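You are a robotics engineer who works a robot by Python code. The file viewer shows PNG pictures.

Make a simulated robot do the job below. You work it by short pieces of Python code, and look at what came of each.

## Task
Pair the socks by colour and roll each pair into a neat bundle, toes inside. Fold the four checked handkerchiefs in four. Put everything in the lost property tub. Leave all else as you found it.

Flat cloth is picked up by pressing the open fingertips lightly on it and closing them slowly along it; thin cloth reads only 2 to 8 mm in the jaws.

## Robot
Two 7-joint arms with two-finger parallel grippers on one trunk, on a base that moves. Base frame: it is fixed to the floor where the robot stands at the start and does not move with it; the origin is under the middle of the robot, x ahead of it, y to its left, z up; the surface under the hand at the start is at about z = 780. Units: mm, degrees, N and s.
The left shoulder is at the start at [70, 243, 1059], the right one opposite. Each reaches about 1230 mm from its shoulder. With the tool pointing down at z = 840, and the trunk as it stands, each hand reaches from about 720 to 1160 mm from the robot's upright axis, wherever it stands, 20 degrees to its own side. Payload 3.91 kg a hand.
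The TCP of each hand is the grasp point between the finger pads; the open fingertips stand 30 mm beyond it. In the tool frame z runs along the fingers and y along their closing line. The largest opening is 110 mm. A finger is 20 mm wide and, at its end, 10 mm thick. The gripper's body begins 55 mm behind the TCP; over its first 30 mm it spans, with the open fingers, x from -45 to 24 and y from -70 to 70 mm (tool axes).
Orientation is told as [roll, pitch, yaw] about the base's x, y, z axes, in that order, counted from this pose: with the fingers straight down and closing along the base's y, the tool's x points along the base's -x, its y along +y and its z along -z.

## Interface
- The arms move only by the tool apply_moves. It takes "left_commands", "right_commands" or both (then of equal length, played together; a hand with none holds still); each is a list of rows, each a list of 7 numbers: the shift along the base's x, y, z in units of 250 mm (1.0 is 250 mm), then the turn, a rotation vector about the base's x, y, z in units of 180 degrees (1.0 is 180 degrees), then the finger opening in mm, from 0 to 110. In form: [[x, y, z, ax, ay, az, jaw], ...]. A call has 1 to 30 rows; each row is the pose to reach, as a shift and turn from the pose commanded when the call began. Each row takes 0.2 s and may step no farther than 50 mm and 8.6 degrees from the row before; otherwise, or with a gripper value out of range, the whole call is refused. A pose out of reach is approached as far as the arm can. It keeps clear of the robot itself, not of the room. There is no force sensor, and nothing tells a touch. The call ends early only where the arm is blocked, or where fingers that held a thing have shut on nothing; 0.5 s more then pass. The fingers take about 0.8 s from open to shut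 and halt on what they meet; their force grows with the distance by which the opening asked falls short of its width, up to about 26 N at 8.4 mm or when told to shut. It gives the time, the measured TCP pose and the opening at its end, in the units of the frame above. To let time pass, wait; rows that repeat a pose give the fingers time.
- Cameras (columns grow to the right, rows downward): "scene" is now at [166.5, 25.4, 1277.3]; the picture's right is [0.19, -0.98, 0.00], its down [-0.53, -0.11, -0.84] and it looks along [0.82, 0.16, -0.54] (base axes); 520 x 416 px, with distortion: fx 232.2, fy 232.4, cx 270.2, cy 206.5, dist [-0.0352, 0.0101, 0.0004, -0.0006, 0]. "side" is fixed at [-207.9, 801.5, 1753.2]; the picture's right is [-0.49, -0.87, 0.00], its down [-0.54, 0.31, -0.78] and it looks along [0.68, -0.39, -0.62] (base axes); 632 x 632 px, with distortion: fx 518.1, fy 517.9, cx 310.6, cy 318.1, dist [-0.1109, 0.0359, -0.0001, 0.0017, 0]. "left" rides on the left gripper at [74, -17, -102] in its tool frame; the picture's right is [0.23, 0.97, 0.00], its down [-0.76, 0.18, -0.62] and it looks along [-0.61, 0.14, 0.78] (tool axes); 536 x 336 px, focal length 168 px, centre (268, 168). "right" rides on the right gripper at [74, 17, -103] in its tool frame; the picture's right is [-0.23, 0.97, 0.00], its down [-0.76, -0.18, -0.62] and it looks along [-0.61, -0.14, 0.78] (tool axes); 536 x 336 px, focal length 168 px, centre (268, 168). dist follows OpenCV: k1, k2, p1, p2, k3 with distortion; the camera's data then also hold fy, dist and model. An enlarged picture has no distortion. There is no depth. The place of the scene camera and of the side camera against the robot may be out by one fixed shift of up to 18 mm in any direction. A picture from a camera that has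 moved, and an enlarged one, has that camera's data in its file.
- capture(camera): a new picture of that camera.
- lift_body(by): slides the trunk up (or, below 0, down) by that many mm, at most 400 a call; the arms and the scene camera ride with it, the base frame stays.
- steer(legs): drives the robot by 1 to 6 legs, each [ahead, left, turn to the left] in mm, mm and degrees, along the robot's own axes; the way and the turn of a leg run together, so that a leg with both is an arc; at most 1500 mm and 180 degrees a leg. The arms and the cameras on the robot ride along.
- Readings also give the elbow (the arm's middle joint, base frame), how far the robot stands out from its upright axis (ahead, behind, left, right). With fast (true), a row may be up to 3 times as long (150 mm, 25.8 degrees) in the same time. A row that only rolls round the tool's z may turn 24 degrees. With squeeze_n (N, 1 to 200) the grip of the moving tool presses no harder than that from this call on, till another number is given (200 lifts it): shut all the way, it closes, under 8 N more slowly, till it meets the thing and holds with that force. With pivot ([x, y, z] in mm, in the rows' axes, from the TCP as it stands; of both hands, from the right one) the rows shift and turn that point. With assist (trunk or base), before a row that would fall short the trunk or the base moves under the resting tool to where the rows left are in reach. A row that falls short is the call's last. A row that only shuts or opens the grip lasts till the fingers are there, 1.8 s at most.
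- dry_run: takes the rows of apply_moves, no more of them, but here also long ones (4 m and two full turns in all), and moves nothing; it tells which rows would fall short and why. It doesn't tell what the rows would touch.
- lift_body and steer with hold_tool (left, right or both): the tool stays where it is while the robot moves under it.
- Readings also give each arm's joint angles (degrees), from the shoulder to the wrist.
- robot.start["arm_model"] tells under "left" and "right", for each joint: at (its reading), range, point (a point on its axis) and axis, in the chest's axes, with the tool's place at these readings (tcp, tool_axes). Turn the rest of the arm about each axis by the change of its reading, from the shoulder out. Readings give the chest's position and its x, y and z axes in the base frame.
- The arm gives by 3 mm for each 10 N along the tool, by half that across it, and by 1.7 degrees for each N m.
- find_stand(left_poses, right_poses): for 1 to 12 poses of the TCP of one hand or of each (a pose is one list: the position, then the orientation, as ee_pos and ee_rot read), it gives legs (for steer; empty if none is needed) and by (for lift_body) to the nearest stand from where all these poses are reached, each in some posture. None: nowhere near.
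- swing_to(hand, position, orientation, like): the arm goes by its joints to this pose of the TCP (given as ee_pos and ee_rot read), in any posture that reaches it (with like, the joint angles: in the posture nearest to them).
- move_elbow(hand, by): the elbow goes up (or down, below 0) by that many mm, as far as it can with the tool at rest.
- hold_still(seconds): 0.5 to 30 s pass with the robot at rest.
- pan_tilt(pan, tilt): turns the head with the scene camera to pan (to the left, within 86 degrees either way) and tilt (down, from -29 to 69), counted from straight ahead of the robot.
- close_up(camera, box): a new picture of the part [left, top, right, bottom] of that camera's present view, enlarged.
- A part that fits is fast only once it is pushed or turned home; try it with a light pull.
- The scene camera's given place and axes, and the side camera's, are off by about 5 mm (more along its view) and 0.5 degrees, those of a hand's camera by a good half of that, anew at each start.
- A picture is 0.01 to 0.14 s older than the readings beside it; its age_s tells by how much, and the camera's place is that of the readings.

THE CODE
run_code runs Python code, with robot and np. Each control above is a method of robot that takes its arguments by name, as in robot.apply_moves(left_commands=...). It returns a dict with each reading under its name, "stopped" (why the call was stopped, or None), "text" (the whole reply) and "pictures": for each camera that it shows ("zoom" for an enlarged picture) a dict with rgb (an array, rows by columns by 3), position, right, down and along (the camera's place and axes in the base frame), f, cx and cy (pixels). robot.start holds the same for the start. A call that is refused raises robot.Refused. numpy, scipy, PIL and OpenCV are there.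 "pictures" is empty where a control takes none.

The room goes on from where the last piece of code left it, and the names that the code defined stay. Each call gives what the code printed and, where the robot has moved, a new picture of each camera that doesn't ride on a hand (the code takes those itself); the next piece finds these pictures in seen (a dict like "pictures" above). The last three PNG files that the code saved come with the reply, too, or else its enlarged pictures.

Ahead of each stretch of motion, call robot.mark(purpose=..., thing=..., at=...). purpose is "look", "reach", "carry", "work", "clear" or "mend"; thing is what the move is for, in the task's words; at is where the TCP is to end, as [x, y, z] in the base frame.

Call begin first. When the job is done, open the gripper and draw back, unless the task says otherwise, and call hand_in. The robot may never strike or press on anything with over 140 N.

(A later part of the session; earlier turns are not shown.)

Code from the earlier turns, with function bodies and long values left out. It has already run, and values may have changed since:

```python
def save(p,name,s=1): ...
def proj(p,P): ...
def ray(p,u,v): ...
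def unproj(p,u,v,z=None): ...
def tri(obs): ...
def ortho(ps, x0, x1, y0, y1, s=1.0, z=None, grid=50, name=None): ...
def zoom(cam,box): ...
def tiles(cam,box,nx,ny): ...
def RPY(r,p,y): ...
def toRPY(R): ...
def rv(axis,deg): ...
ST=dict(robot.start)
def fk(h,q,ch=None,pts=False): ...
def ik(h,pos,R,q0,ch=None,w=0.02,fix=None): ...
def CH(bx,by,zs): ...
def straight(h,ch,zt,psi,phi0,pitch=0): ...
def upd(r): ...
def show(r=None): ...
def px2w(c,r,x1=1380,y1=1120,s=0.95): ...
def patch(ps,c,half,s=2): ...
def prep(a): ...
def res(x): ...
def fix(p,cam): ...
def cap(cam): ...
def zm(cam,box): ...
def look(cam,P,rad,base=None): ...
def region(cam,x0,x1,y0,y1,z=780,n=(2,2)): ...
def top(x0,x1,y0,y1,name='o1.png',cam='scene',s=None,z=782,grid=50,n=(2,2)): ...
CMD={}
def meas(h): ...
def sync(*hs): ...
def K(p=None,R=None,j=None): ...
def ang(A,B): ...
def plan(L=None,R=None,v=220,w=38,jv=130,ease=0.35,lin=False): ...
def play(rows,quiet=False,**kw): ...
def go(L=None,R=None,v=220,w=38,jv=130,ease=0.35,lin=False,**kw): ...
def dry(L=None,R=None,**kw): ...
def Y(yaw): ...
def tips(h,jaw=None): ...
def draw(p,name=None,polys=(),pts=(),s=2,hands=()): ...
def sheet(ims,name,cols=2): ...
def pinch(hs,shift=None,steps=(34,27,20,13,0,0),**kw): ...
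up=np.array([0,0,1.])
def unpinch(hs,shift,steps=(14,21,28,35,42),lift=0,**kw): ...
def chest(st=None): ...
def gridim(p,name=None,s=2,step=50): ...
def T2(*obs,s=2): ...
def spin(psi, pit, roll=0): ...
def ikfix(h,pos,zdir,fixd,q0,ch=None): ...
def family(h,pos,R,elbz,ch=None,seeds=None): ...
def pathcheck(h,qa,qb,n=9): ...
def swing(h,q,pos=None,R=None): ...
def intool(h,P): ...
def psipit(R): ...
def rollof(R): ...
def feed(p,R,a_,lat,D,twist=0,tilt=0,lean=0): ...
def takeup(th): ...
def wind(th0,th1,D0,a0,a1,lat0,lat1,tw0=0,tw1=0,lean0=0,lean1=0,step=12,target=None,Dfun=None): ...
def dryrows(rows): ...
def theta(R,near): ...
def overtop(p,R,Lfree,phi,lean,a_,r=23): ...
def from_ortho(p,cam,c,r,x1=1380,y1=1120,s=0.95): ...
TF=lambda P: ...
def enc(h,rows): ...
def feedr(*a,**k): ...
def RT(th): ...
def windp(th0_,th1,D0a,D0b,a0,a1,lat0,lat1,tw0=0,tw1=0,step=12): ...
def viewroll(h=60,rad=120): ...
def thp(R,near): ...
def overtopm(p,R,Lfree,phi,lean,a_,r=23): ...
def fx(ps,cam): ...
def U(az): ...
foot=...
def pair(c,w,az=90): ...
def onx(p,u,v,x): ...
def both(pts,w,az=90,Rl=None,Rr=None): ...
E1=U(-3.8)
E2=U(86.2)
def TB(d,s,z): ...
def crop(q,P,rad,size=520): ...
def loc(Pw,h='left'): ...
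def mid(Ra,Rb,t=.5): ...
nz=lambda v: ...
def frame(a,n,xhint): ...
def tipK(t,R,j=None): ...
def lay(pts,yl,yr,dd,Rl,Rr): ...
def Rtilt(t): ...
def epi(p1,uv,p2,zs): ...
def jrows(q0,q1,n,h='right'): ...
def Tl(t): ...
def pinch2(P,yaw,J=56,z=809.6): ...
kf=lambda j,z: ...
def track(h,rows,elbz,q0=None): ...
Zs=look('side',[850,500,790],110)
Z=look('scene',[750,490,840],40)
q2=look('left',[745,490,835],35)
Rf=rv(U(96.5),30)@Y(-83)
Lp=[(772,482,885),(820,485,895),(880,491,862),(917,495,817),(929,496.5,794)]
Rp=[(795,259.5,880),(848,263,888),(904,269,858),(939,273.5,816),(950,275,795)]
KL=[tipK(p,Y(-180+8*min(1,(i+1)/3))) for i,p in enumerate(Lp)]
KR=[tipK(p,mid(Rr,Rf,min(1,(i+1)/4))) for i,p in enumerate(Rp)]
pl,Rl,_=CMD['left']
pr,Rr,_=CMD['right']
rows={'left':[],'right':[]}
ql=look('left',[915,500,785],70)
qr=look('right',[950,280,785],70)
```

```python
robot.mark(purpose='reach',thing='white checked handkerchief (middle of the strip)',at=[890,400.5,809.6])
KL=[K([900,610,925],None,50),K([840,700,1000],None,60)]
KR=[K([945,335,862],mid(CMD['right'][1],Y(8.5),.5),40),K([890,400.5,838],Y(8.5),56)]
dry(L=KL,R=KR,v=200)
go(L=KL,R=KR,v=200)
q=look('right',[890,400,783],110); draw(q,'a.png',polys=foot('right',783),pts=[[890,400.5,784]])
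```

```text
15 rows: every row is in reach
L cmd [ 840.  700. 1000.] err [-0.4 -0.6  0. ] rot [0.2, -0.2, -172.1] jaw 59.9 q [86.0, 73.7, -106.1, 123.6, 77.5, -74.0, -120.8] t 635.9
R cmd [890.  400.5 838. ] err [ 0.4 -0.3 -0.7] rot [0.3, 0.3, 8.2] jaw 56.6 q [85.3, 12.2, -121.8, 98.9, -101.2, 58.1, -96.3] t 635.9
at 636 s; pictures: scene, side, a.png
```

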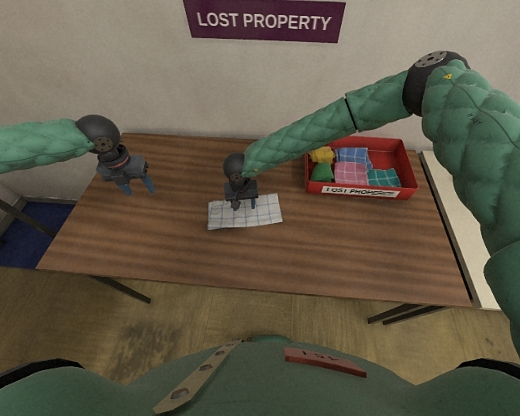

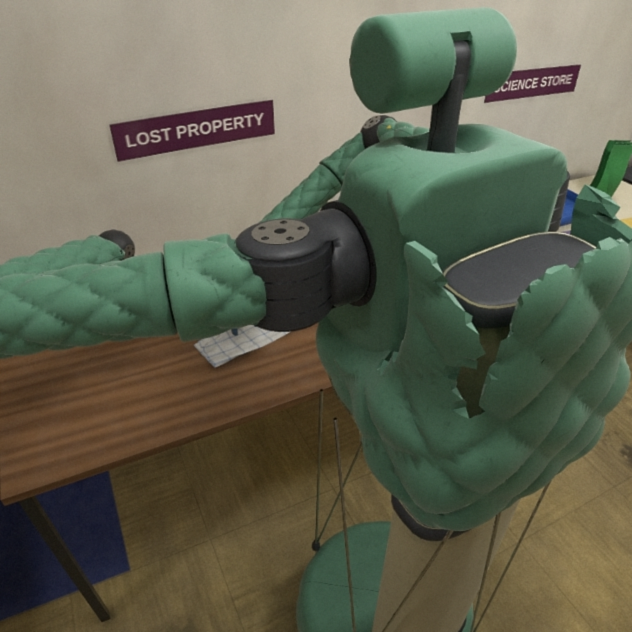

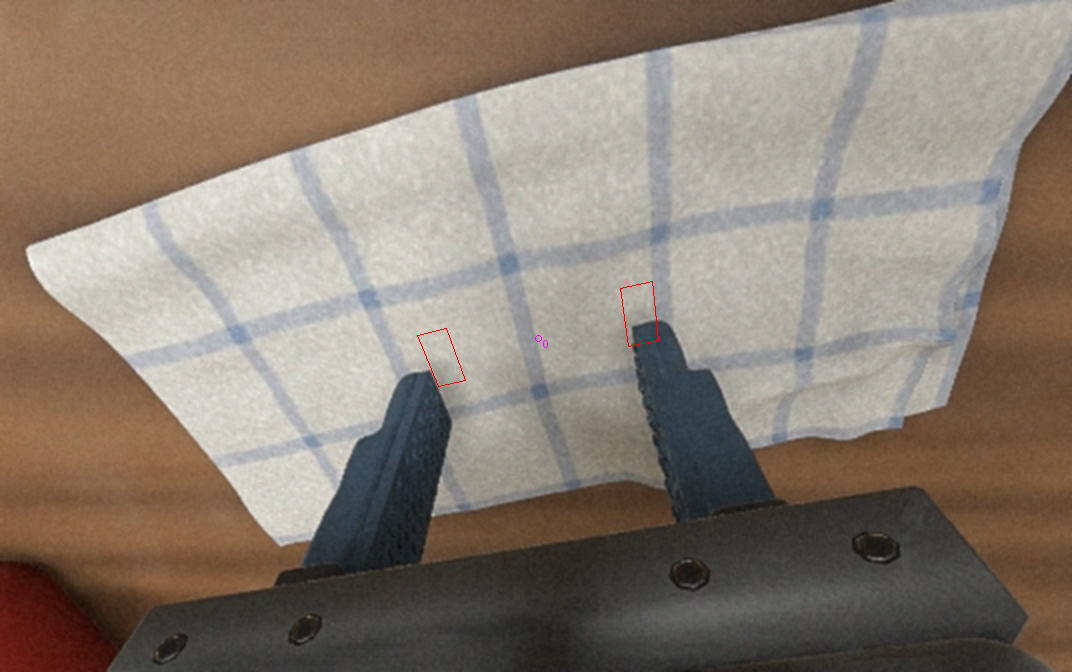

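```python
pinch2([890,400],8.5)
p,R,j=CMD['right']
play({'right':[[p+up*1.5,R,0.],[p+up*3,R,0.]]})
print(ST['right_gripper_width'])
if 2.5<ST['right_gripper_width']<6:
    robot.mark(purpose='work',thing='white checked handkerchief (second fold)',at=[890,400,995])
    go(R=[K([890,400,878])],v=110)
q=look('right',[890,400,830],110); draw(q,'a.png')
Z=look('scene',[890,400,830],130); draw(Z,'b.png')
```

```text
R cmd [890.  400.  809.6] err [ 0.  -0.1  2.3] rot [0.0, 0.1, 8.5] jaw 55.5 q [83.9, 11.2, -123.1, 97.1, -102.4, 56.8, -96.5] t 637.4
R cmd [890.  400.  810.2] err [0.3 0.  1.7] rot [0.1, -0.1, 8.7] jaw 2.2 q [83.8, 11.3, -123.1, 97.1, -102.7, 56.7, -96.5] t 641.3
R cmd [890.  400.  813.2] err [ 0.1 -0.1 -0.7] rot [0.1, -0.1, 8.7] jaw 2.2 q [83.9, 11.4, -123.1, 97.3, -102.7, 56.8, -96.3] t 642.0
2.2
at 642 s; pictures: scene, side, a.png, b.png
```

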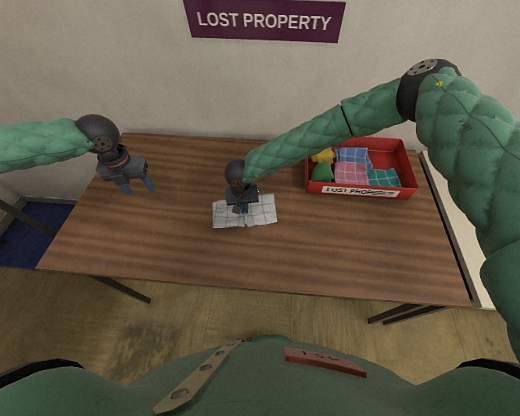

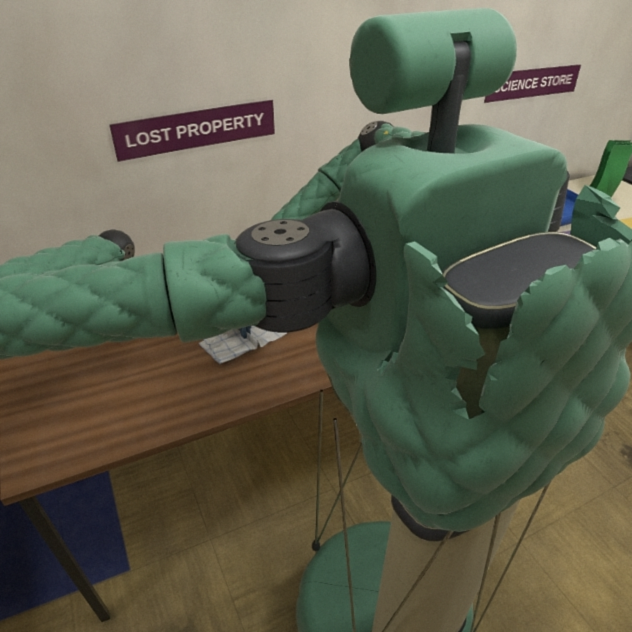

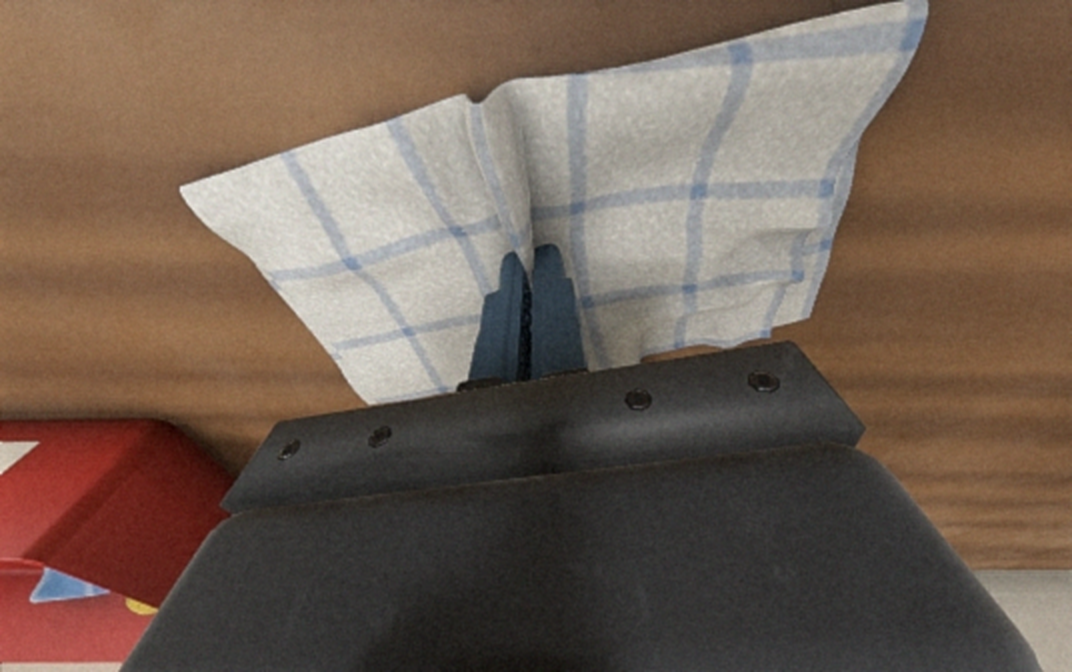

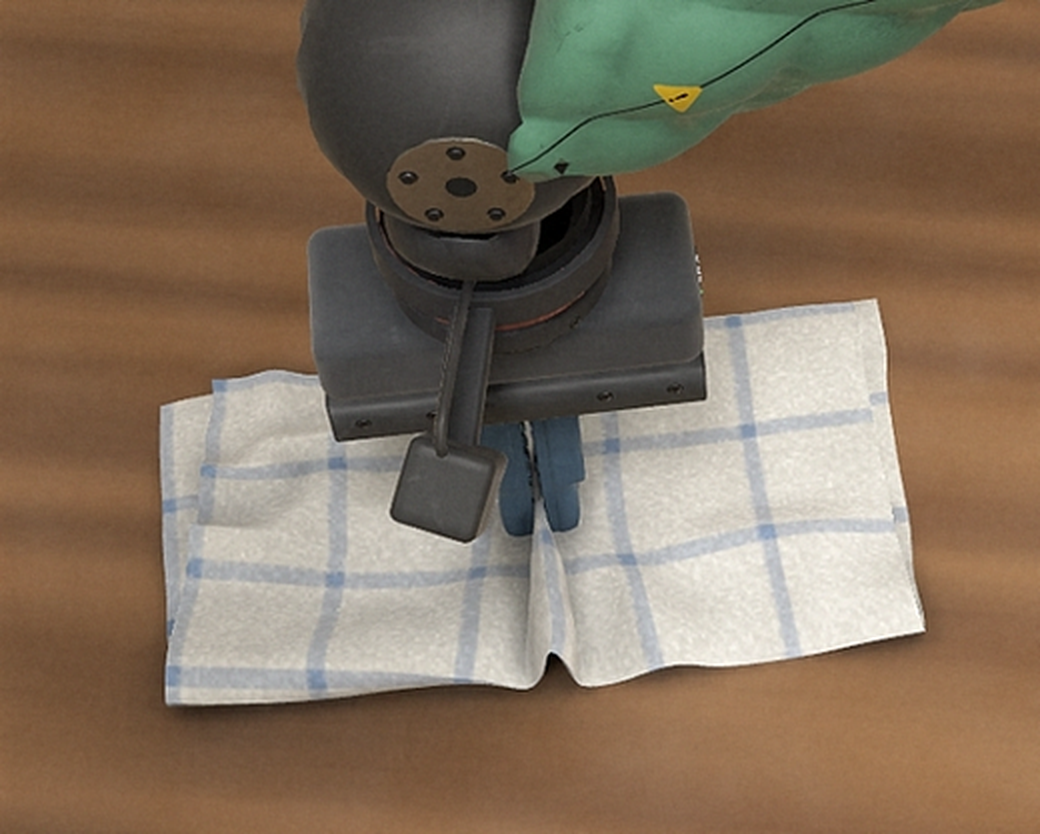

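```python
robot.mark(purpose='work',thing='white checked handkerchief (second fold)',at=[890,400,995])
go(R=[K([890,400,862])],v=80)
q=look('right',[890,400,820],110); draw(q,'a.png')
Z=look('scene',[890,400,830],130); draw(Z,'b.png')
```

```text
R cmd [890. 400. 862.] err [ 0.1 -0.2  0. ] rot [0.2, -0.1, 8.6] jaw 2.2 q [87.2, 12.7, -121.2, 100.8, -100.5, 59.1, -96.1] t 643.3
at 643 s; pictures: scene, side, a.png, b.png
```

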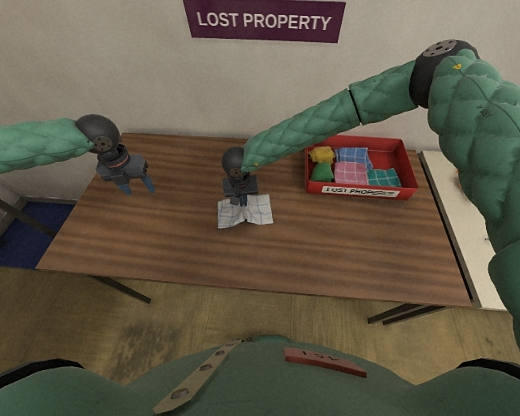

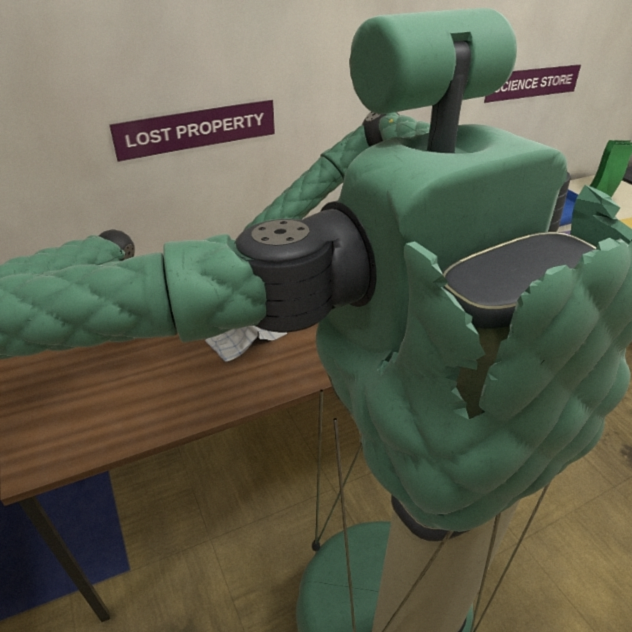

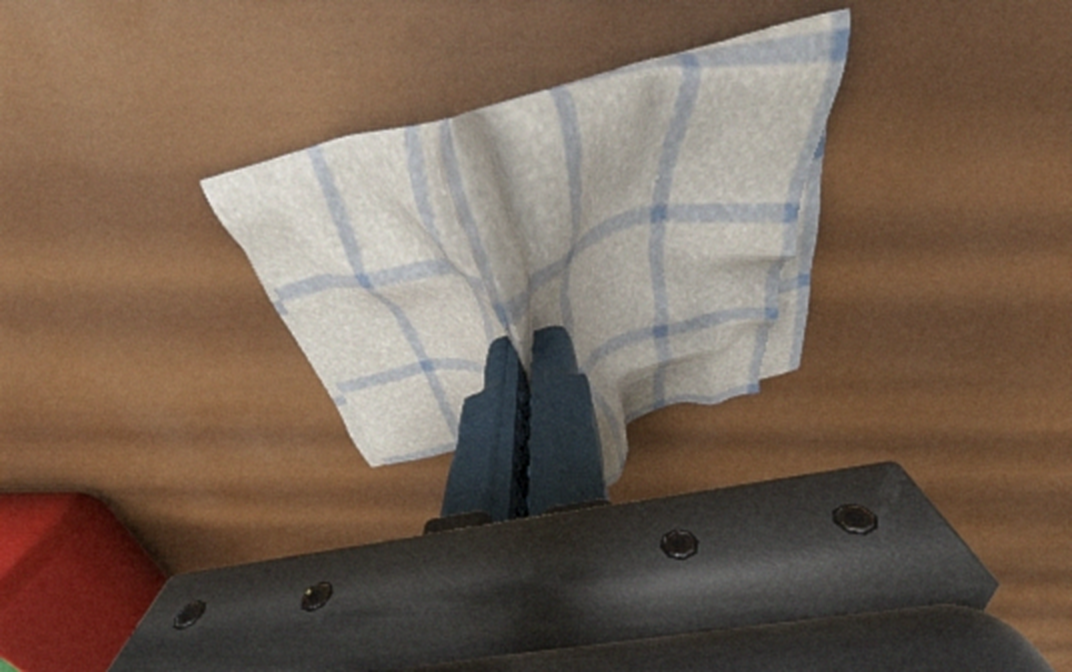

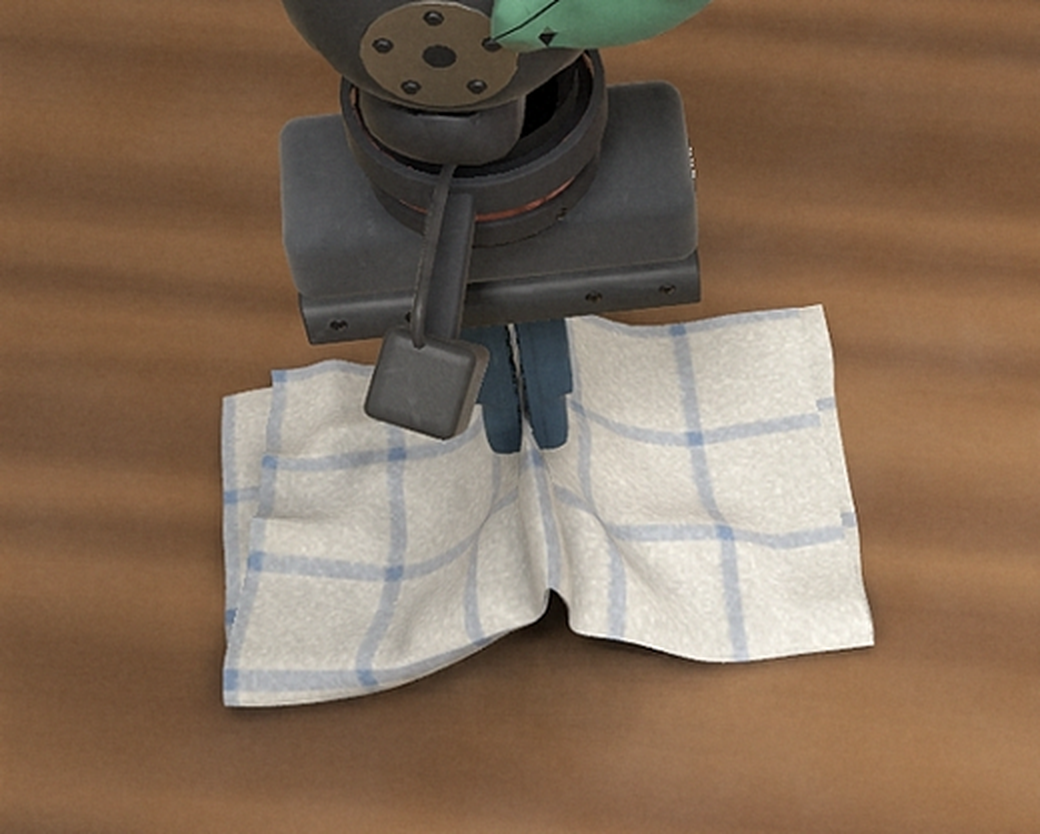

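```python
go(R=[K([890,400,992])],v=100)
q=look('right',[890,400,900],130); draw(q,'a.png')
Z=look('scene',[890,400,900],130); Zs=look('side',[890,400,900],130)
sheet([draw(crop(Z,[890,400,900],120,700),s=1),draw(crop(Zs,[890,400,900],120,700),s=1)],'b.png')
ps=top(930,1300,-330,150,name='o1.png',z=786)
```

```text
R cmd [890. 400. 992.] err [-0.3  0.1  0. ] rot [0.2, -0.1, 8.6] jaw 2.2 q [95.7, 15.6, -116.0, 107.6, -92.8, 64.7, -96.5] t 645.6
at 647 s; pictures: scene, side, a.png, b.png, o1.png
```

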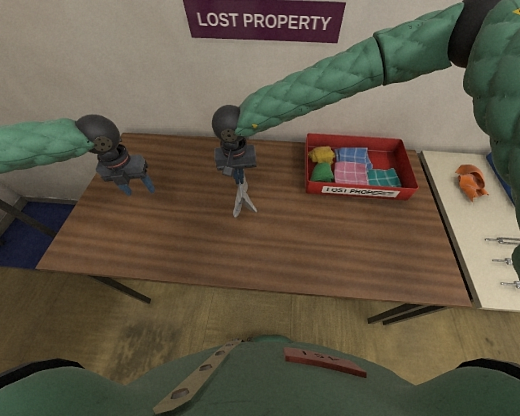

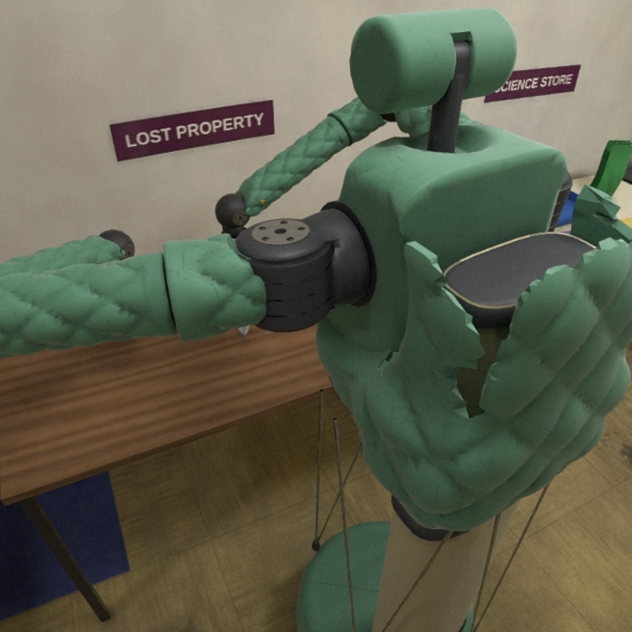

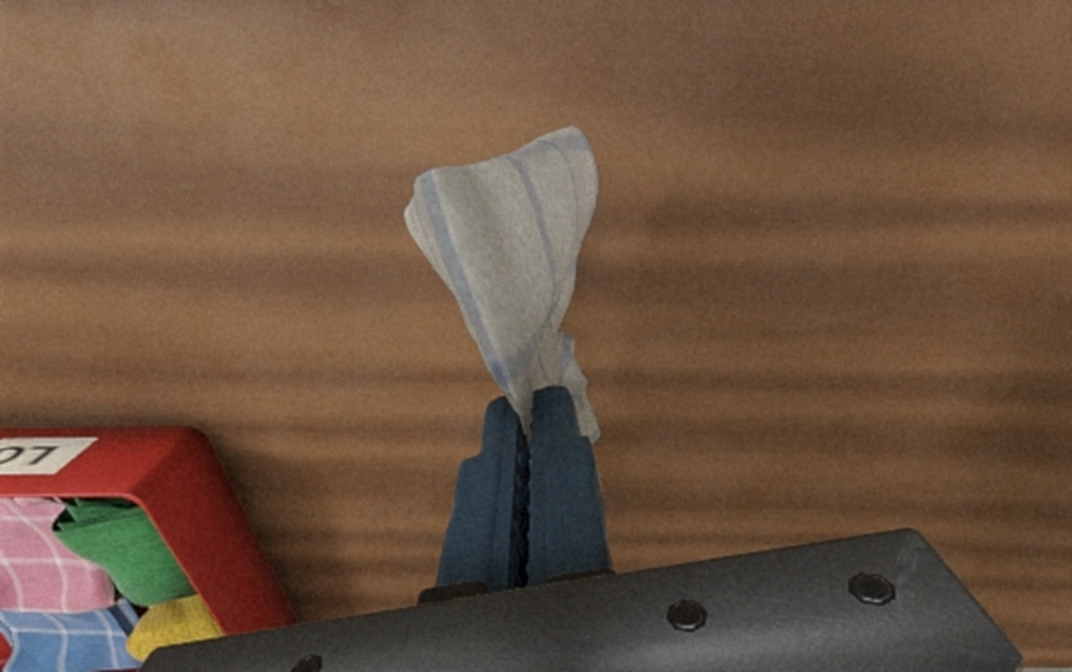

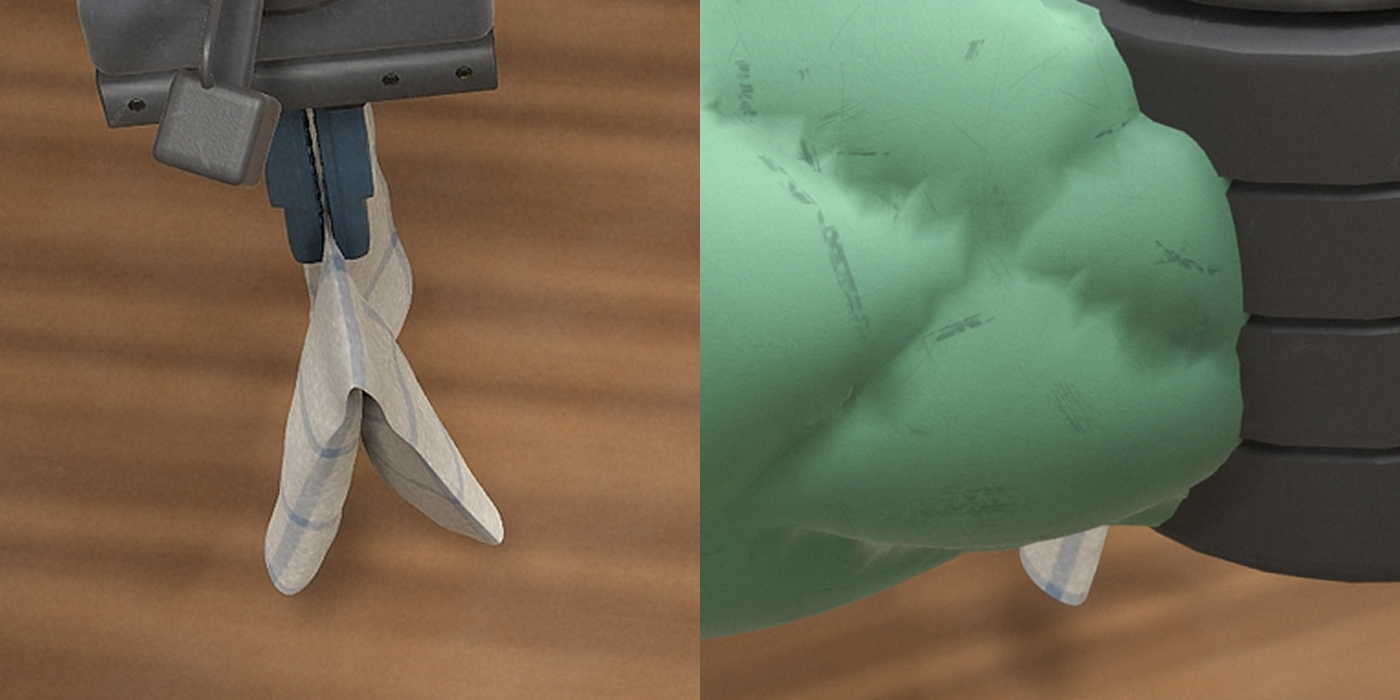

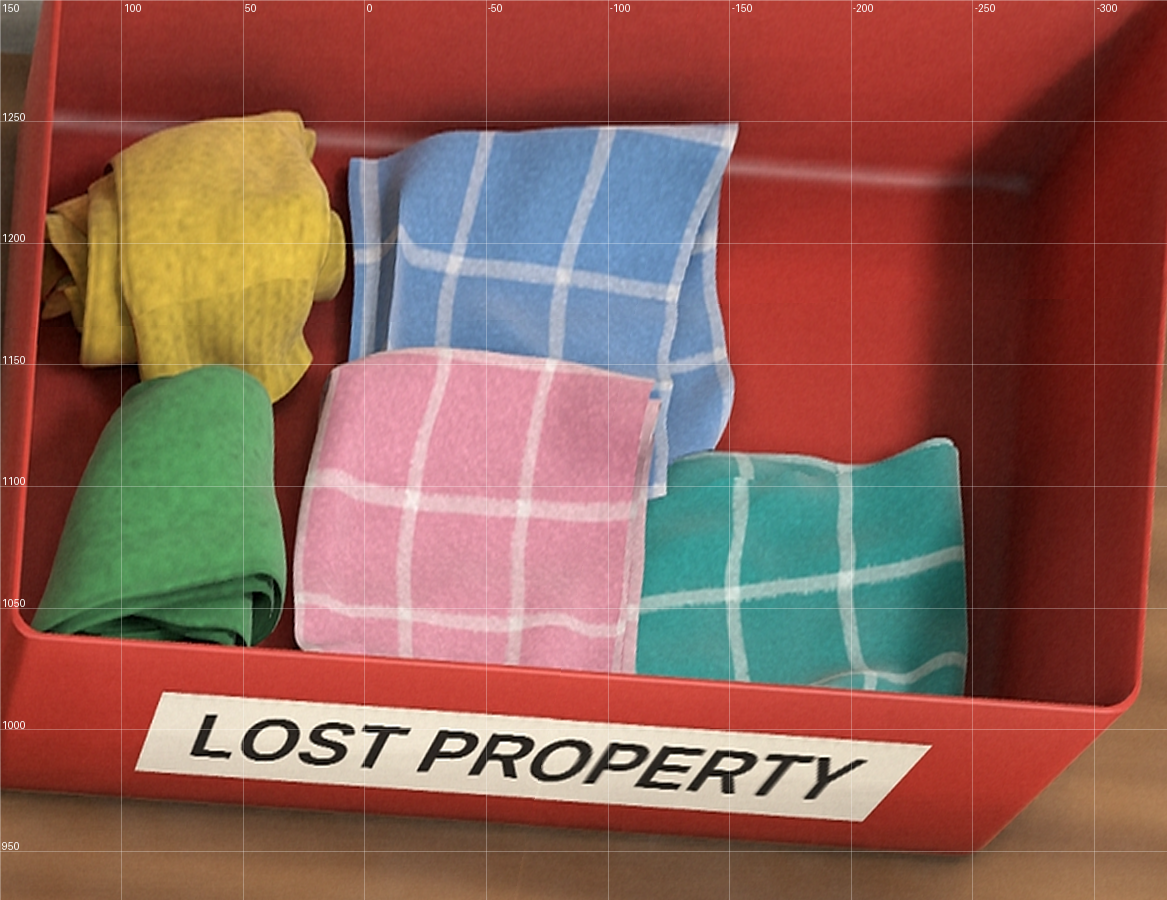

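```python
robot.mark(purpose='carry',thing='white checked handkerchief to the lost property tub',at=list(np.round(TB(195,143,829))))
Rc=Y(-3.8)
KR=[K([945,260,1040],Y(5)),K([1050,0,1052],Y(0)),K(TB(180,20,1045),Y(-3)),K(TB(194,-42,1020),Rc),K(TB(195,-45,990))]
r=dry(R=KR+[K(TB(195,50,945)),K(TB(195,143,829))],v=170)
assert 'every row is in reach' in r['text']
go(R=KR,v=[150,190,170,110,80],ease=0.7)
C=TB(195,-45,900)
q=look('right',C,130); draw(q,'a.png')
Z=look('scene',C,150); draw(Z,'b.png')
```

```text
33 rows: every row is in reach
R cmd [1146.6 -312.8  990. ] err [-0.3 -0.3 -0.5] rot [0.4, 0.2, -3.7] jaw 2.2 q [94.6, 54.2, -119.4, 67.8, -76.7, 67.1, -165.5] t 653.5
at 654 s; pictures: scene, side, a.png, b.png
```

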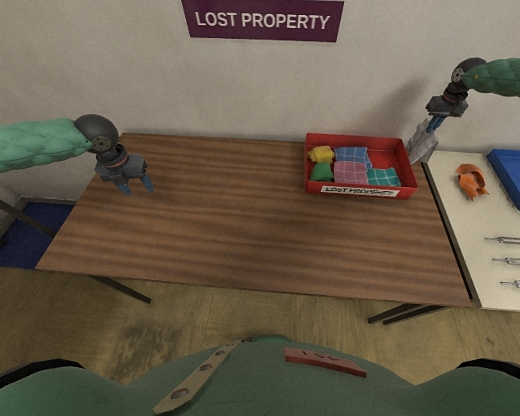

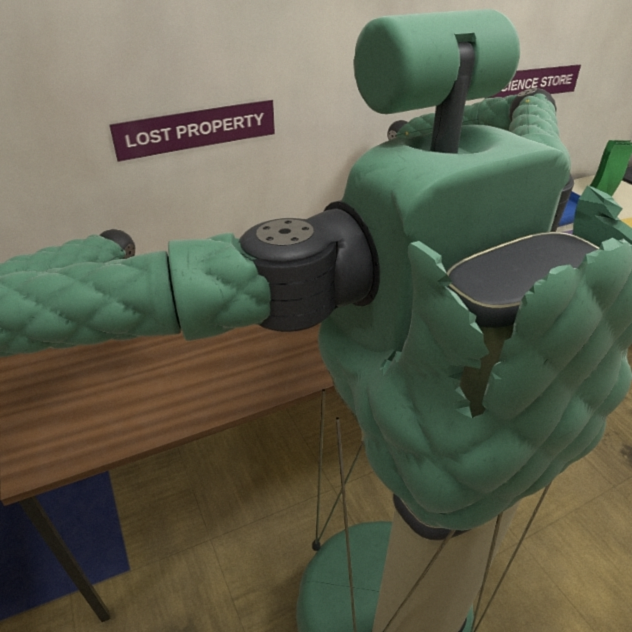

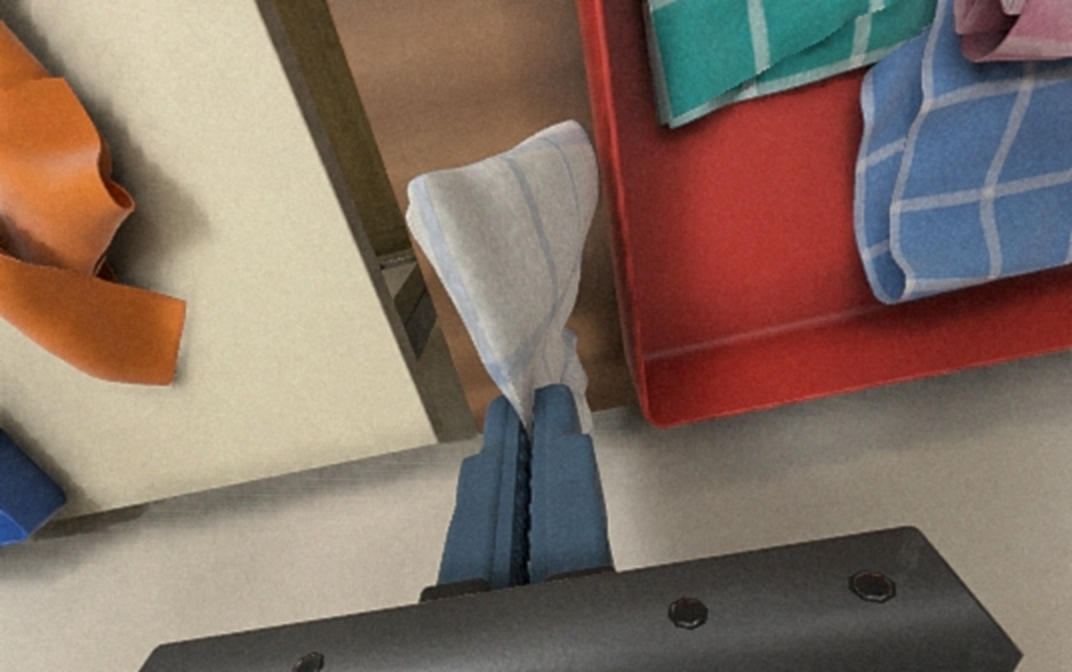

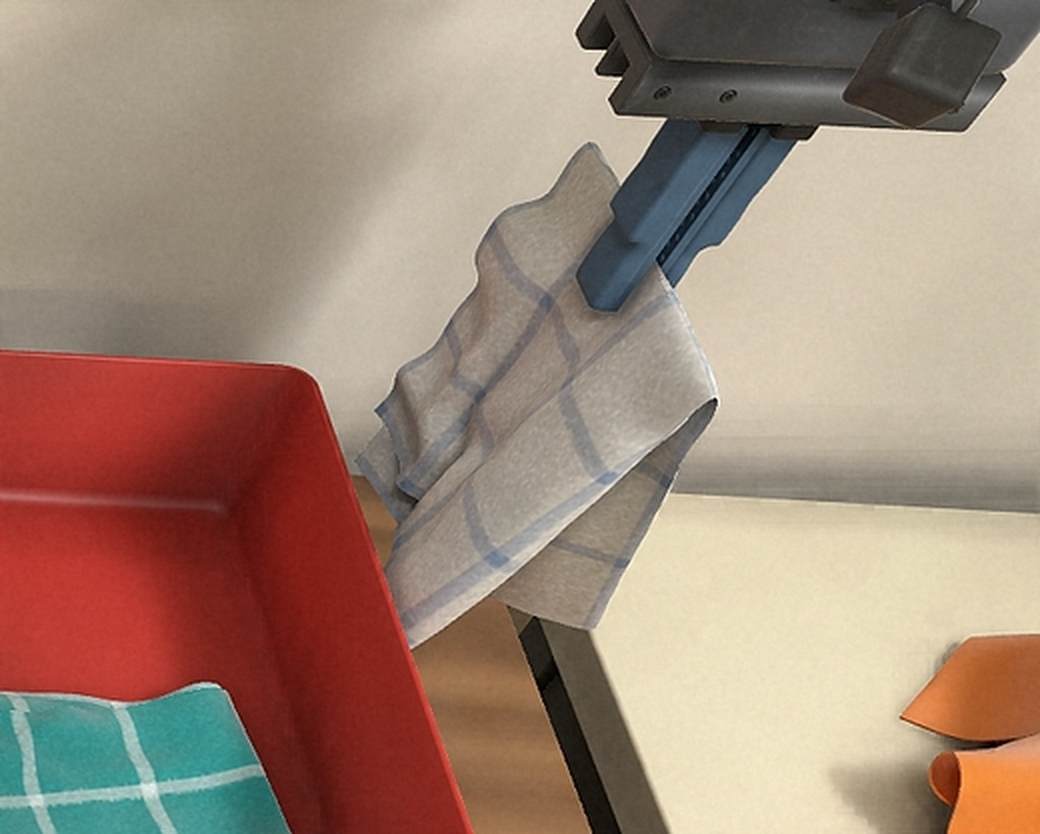

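```python
go(R=[K(TB(194,0,982)),K(TB(194,50,945)),K(TB(194,92,897)),K(TB(194,120,856))],v=110)
C=TB(194,60,810)
q=look('right',C,130); draw(q,'a.png')
Z=look('scene',C,150); draw(Z,'b.png')
```

```text
R cmd [1156.5 -148.1  856. ] err [-0.4 -0.3 -0.1] rot [0.3, 0.2, -3.7] jaw 2.2 q [85.9, 43.2, -120.5, 69.1, -79.8, 57.4, -152.0] t 657.3
at 657 s; pictures: scene, side, a.png, b.png
```

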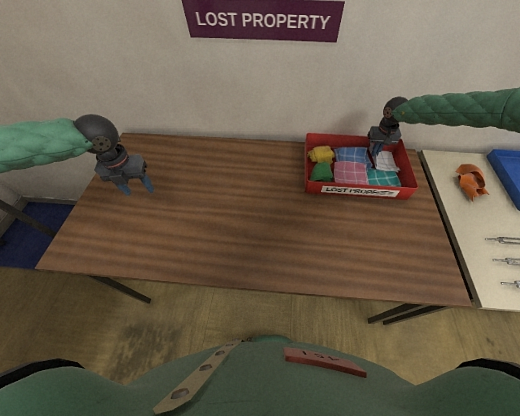

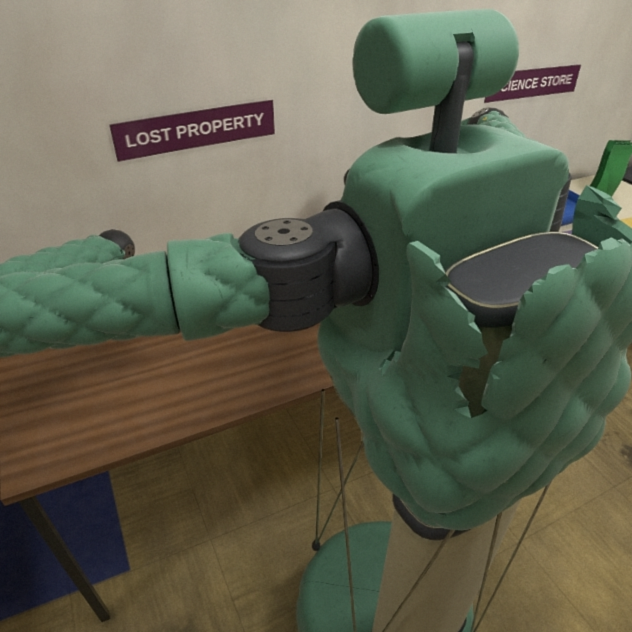

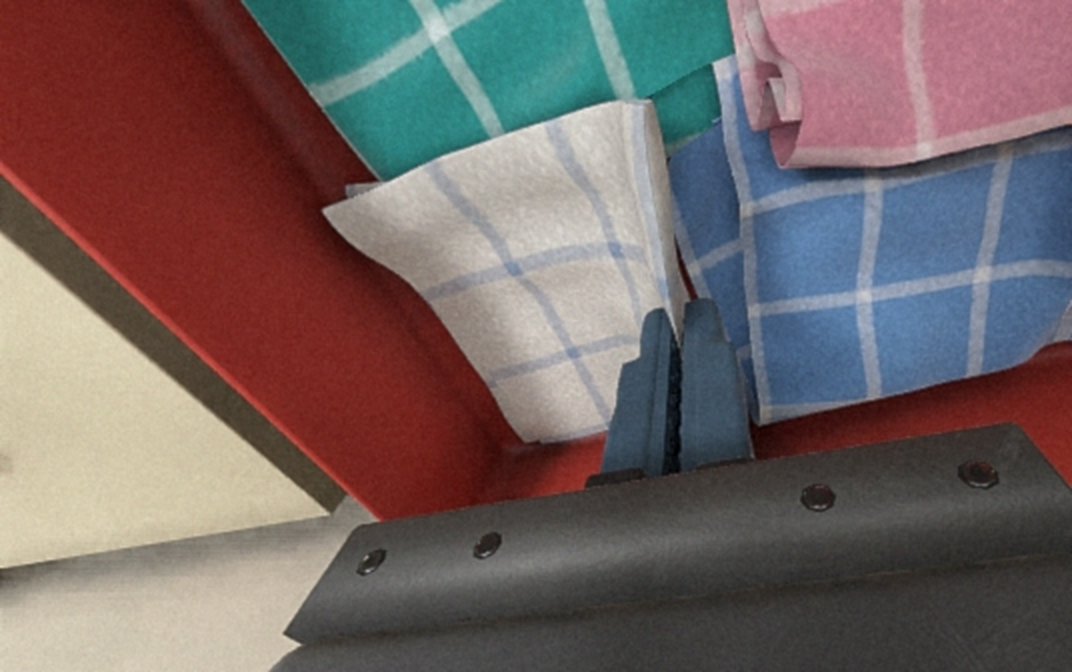

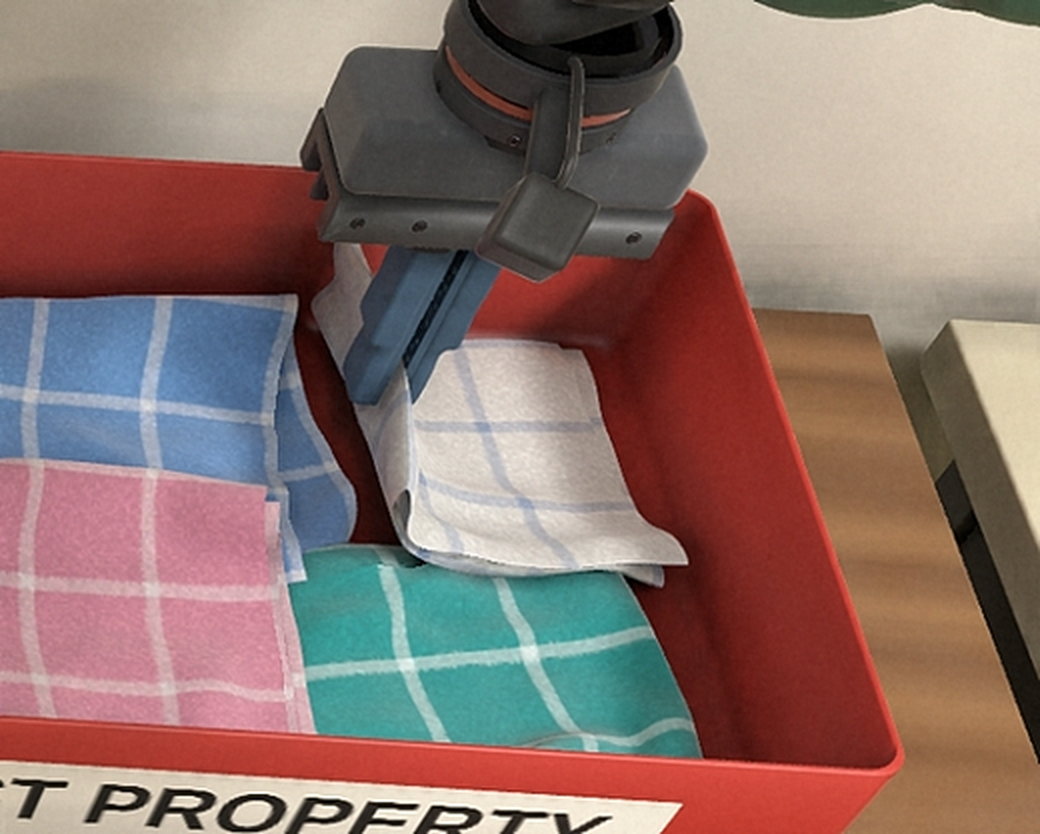

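```python
go(R=[K(TB(194,131,841)),K(TB(194,139,829))],v=60)
robot.mark(purpose='clear',thing='white checked handkerchief',at=list(np.round(TB(185,150,925))))
play({'right':[[TB(194,s,z),Rc,float(j)] for s,z,j in [(141,829,10),(144,829,17),(148,829,22),(154,830,22),(160,832,22),(166,838,22),(168,853,22),(164,885,22),(155,925,22)]]})
C=TB(194,90,800)
q=look('right',C,130); draw(q,'a.png')
Z=look('scene',C,150); draw(Z,'b.png')
```

```text
R cmd [1157.8 -129.2  829. ] err [-0.7  0.3  0.2] rot [0.3, 0.2, -3.7] jaw 2.2 q [83.8, 41.2, -120.3, 67.6, -80.2, 56.1, -151.0] t 658.6
R cmd [1158.8 -113.2  925. ] err [-0.3  0.5 -0.2] rot [0.2, 0.3, -3.7] jaw 21.8 q [91.1, 43.7, -120.2, 74.5, -80.4, 61.7, -147.6] t 661.0
at 661 s; pictures: scene, side, a.png, b.png
```

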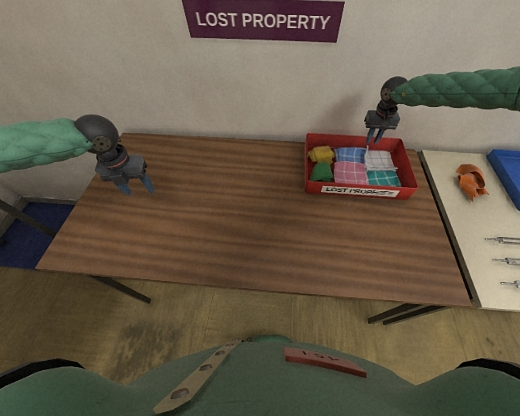

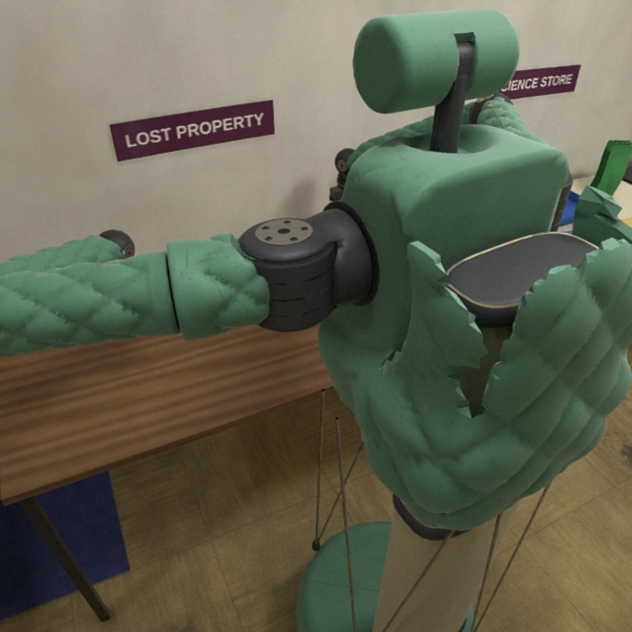

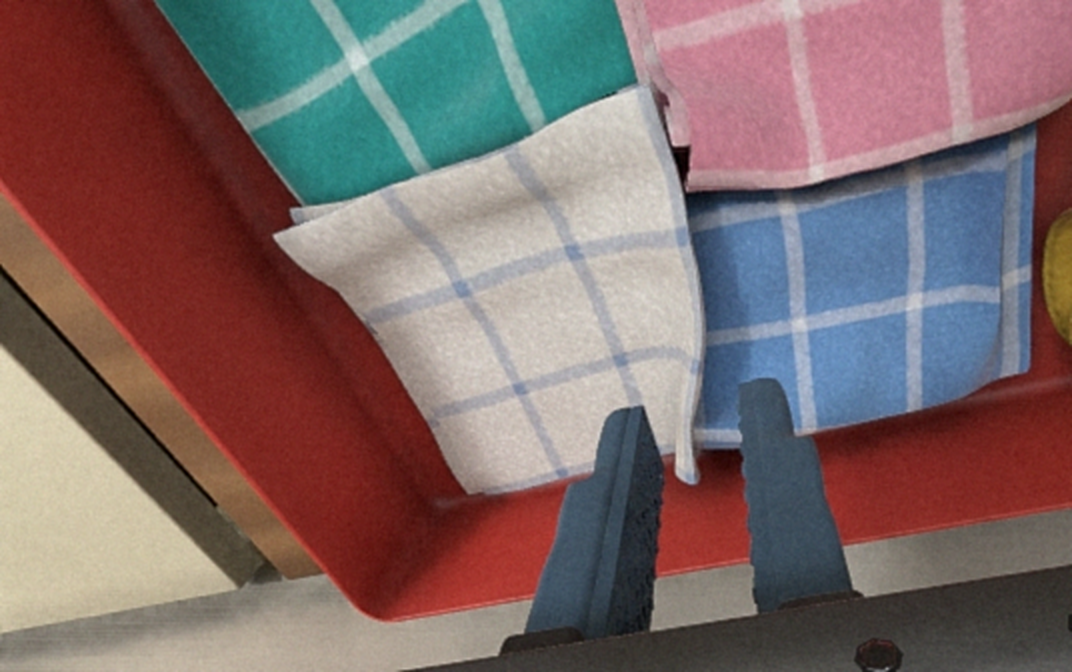

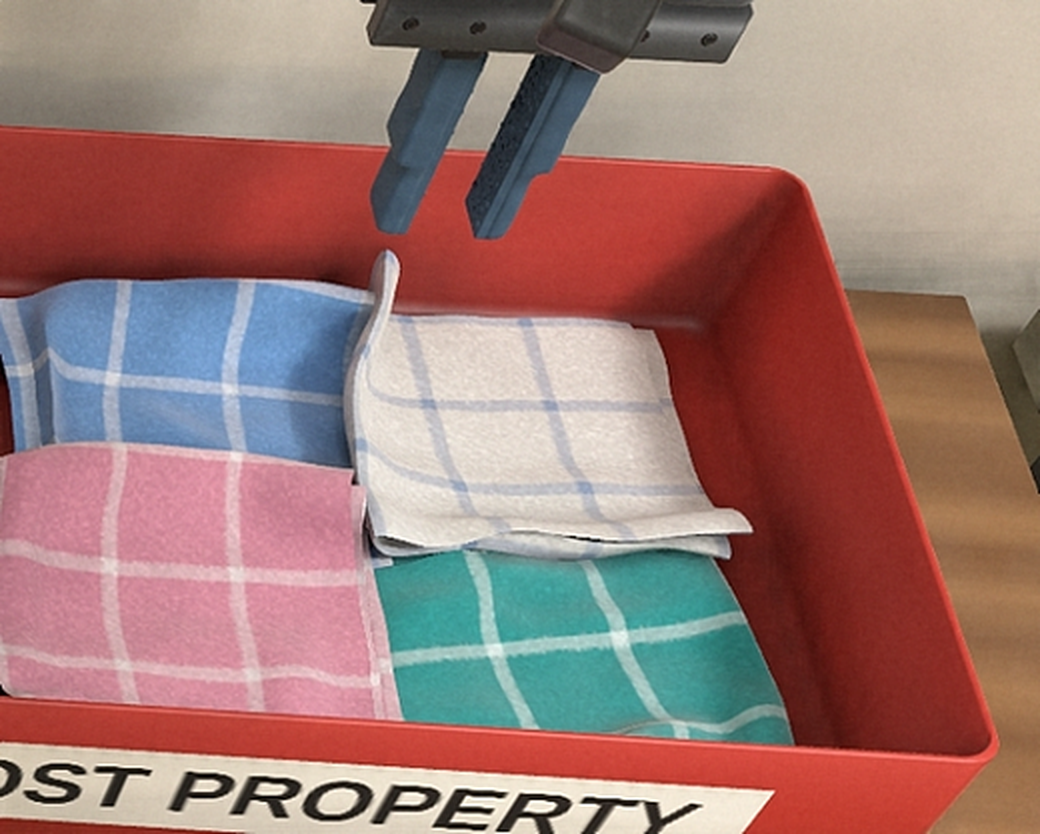

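```python
X,e=T2((q,688,483),(Z,389,251)); tb=lambda X:np.round([(X-TB(0,0,0))@E1,(X-TB(0,0,0))@E2,X[2]],1)
print(X,e,tb(X))
for a,b in [((693,368),(366,350)),((688,237),(360,440)),((647,86),(367,520)),((275,236),(752,531))]:
    X,e=T2((q,*a),(Z,*b)); print(tb(X),e)
q2=look('right',TB(240,150,800),50); draw(q2,'a.png')
Z2=look('scene',TB(230,150,800),50); draw(crop(Z2,TB(220,150,800),70,800),'b.png',s=1)
```

```text
[1223.3 -138.   821.3] [0.9 0.9] [259.9 134.5 821.3]
[214.2 147.5 813.5] [0.5 0.5]
[169.1 156.2 811.8] [0.2 0.2]
[127.7 157.3 812.5] [2.6 2.6]
[137.5  20.8 809. ] [0. 0.]
at 661 s; pictures: a.png, b.png
```

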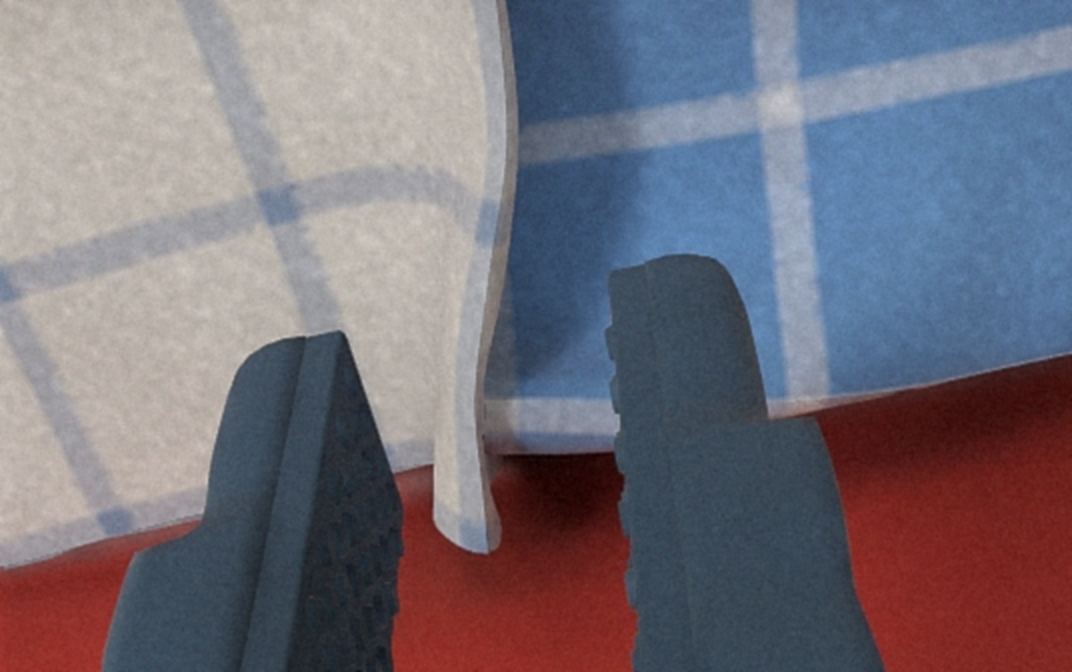

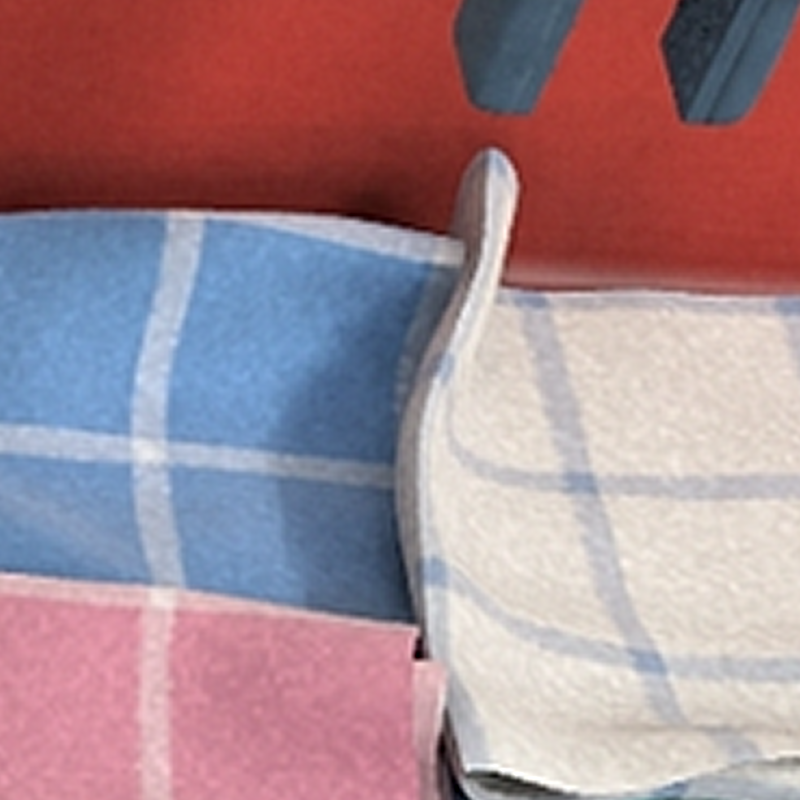

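```python
robot.mark(purpose='mend',thing='white checked handkerchief (pat the standing fold down)',at=list(np.round(TB(228,165,831))))
Rp=rv(E2,-20)@Rc; print(Rp[:,2])
KR=[tipK(TB(215,115,860),mid(Rc,Rp,.7),4),tipK(TB(238,106,820),Rp,0),tipK(TB(239,126,811)),tipK(TB(239,148,805)),tipK(TB(239,166,803))] if False else \
   [tipK(TB(215,118,862),mid(Rc,Rp,.7),5),tipK(TB(238,108,822),Rp,3),tipK(TB(239,126,811),Rp),tipK(TB(239,148,805),Rp),tipK(TB(239,165,803),Rp)]
r=dry(R=KR,v=[90,80,50,45,40]); assert 'every row is in reach' in r['text']
go(R=KR,v=[90,80,50,45,40])
robot.mark(purpose='clear',thing='white checked handkerchief',at=list(np.round(TB(185,165,925))))
go(R=[tipK(TB(235,167,820),Rp,8),tipK(TB(195,165,900),mid(Rp,Rc,.4),40)],v=[70,130])
C=TB(194,110,800)
q=look('right',C,130); draw(q,'a.png')
Z=look('scene',C,150); draw(Z,'b.png')
```

```text
[ 0.3 -0.  -0.9]
15 rows: every row is in reach
R cmd [1194.2 -105.5  831.2] err [0.2 0.3 0.1] rot [0.5, -19.8, -3.9] jaw 3.0 q [85.0, 41.6, -122.8, 73.3, -100.3, 38.5, -132.8] t 664.2
R cmd [1154.3 -102.9  929.3] err [-0.1  0.6  0.9] rot [0.4, -11.8, -3.8] jaw 40.0 q [93.5, 46.6, -122.9, 82.9, -92.5, 50.6, -136.5] t 666.1
at 666 s; pictures: scene, side, a.png, b.png
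```

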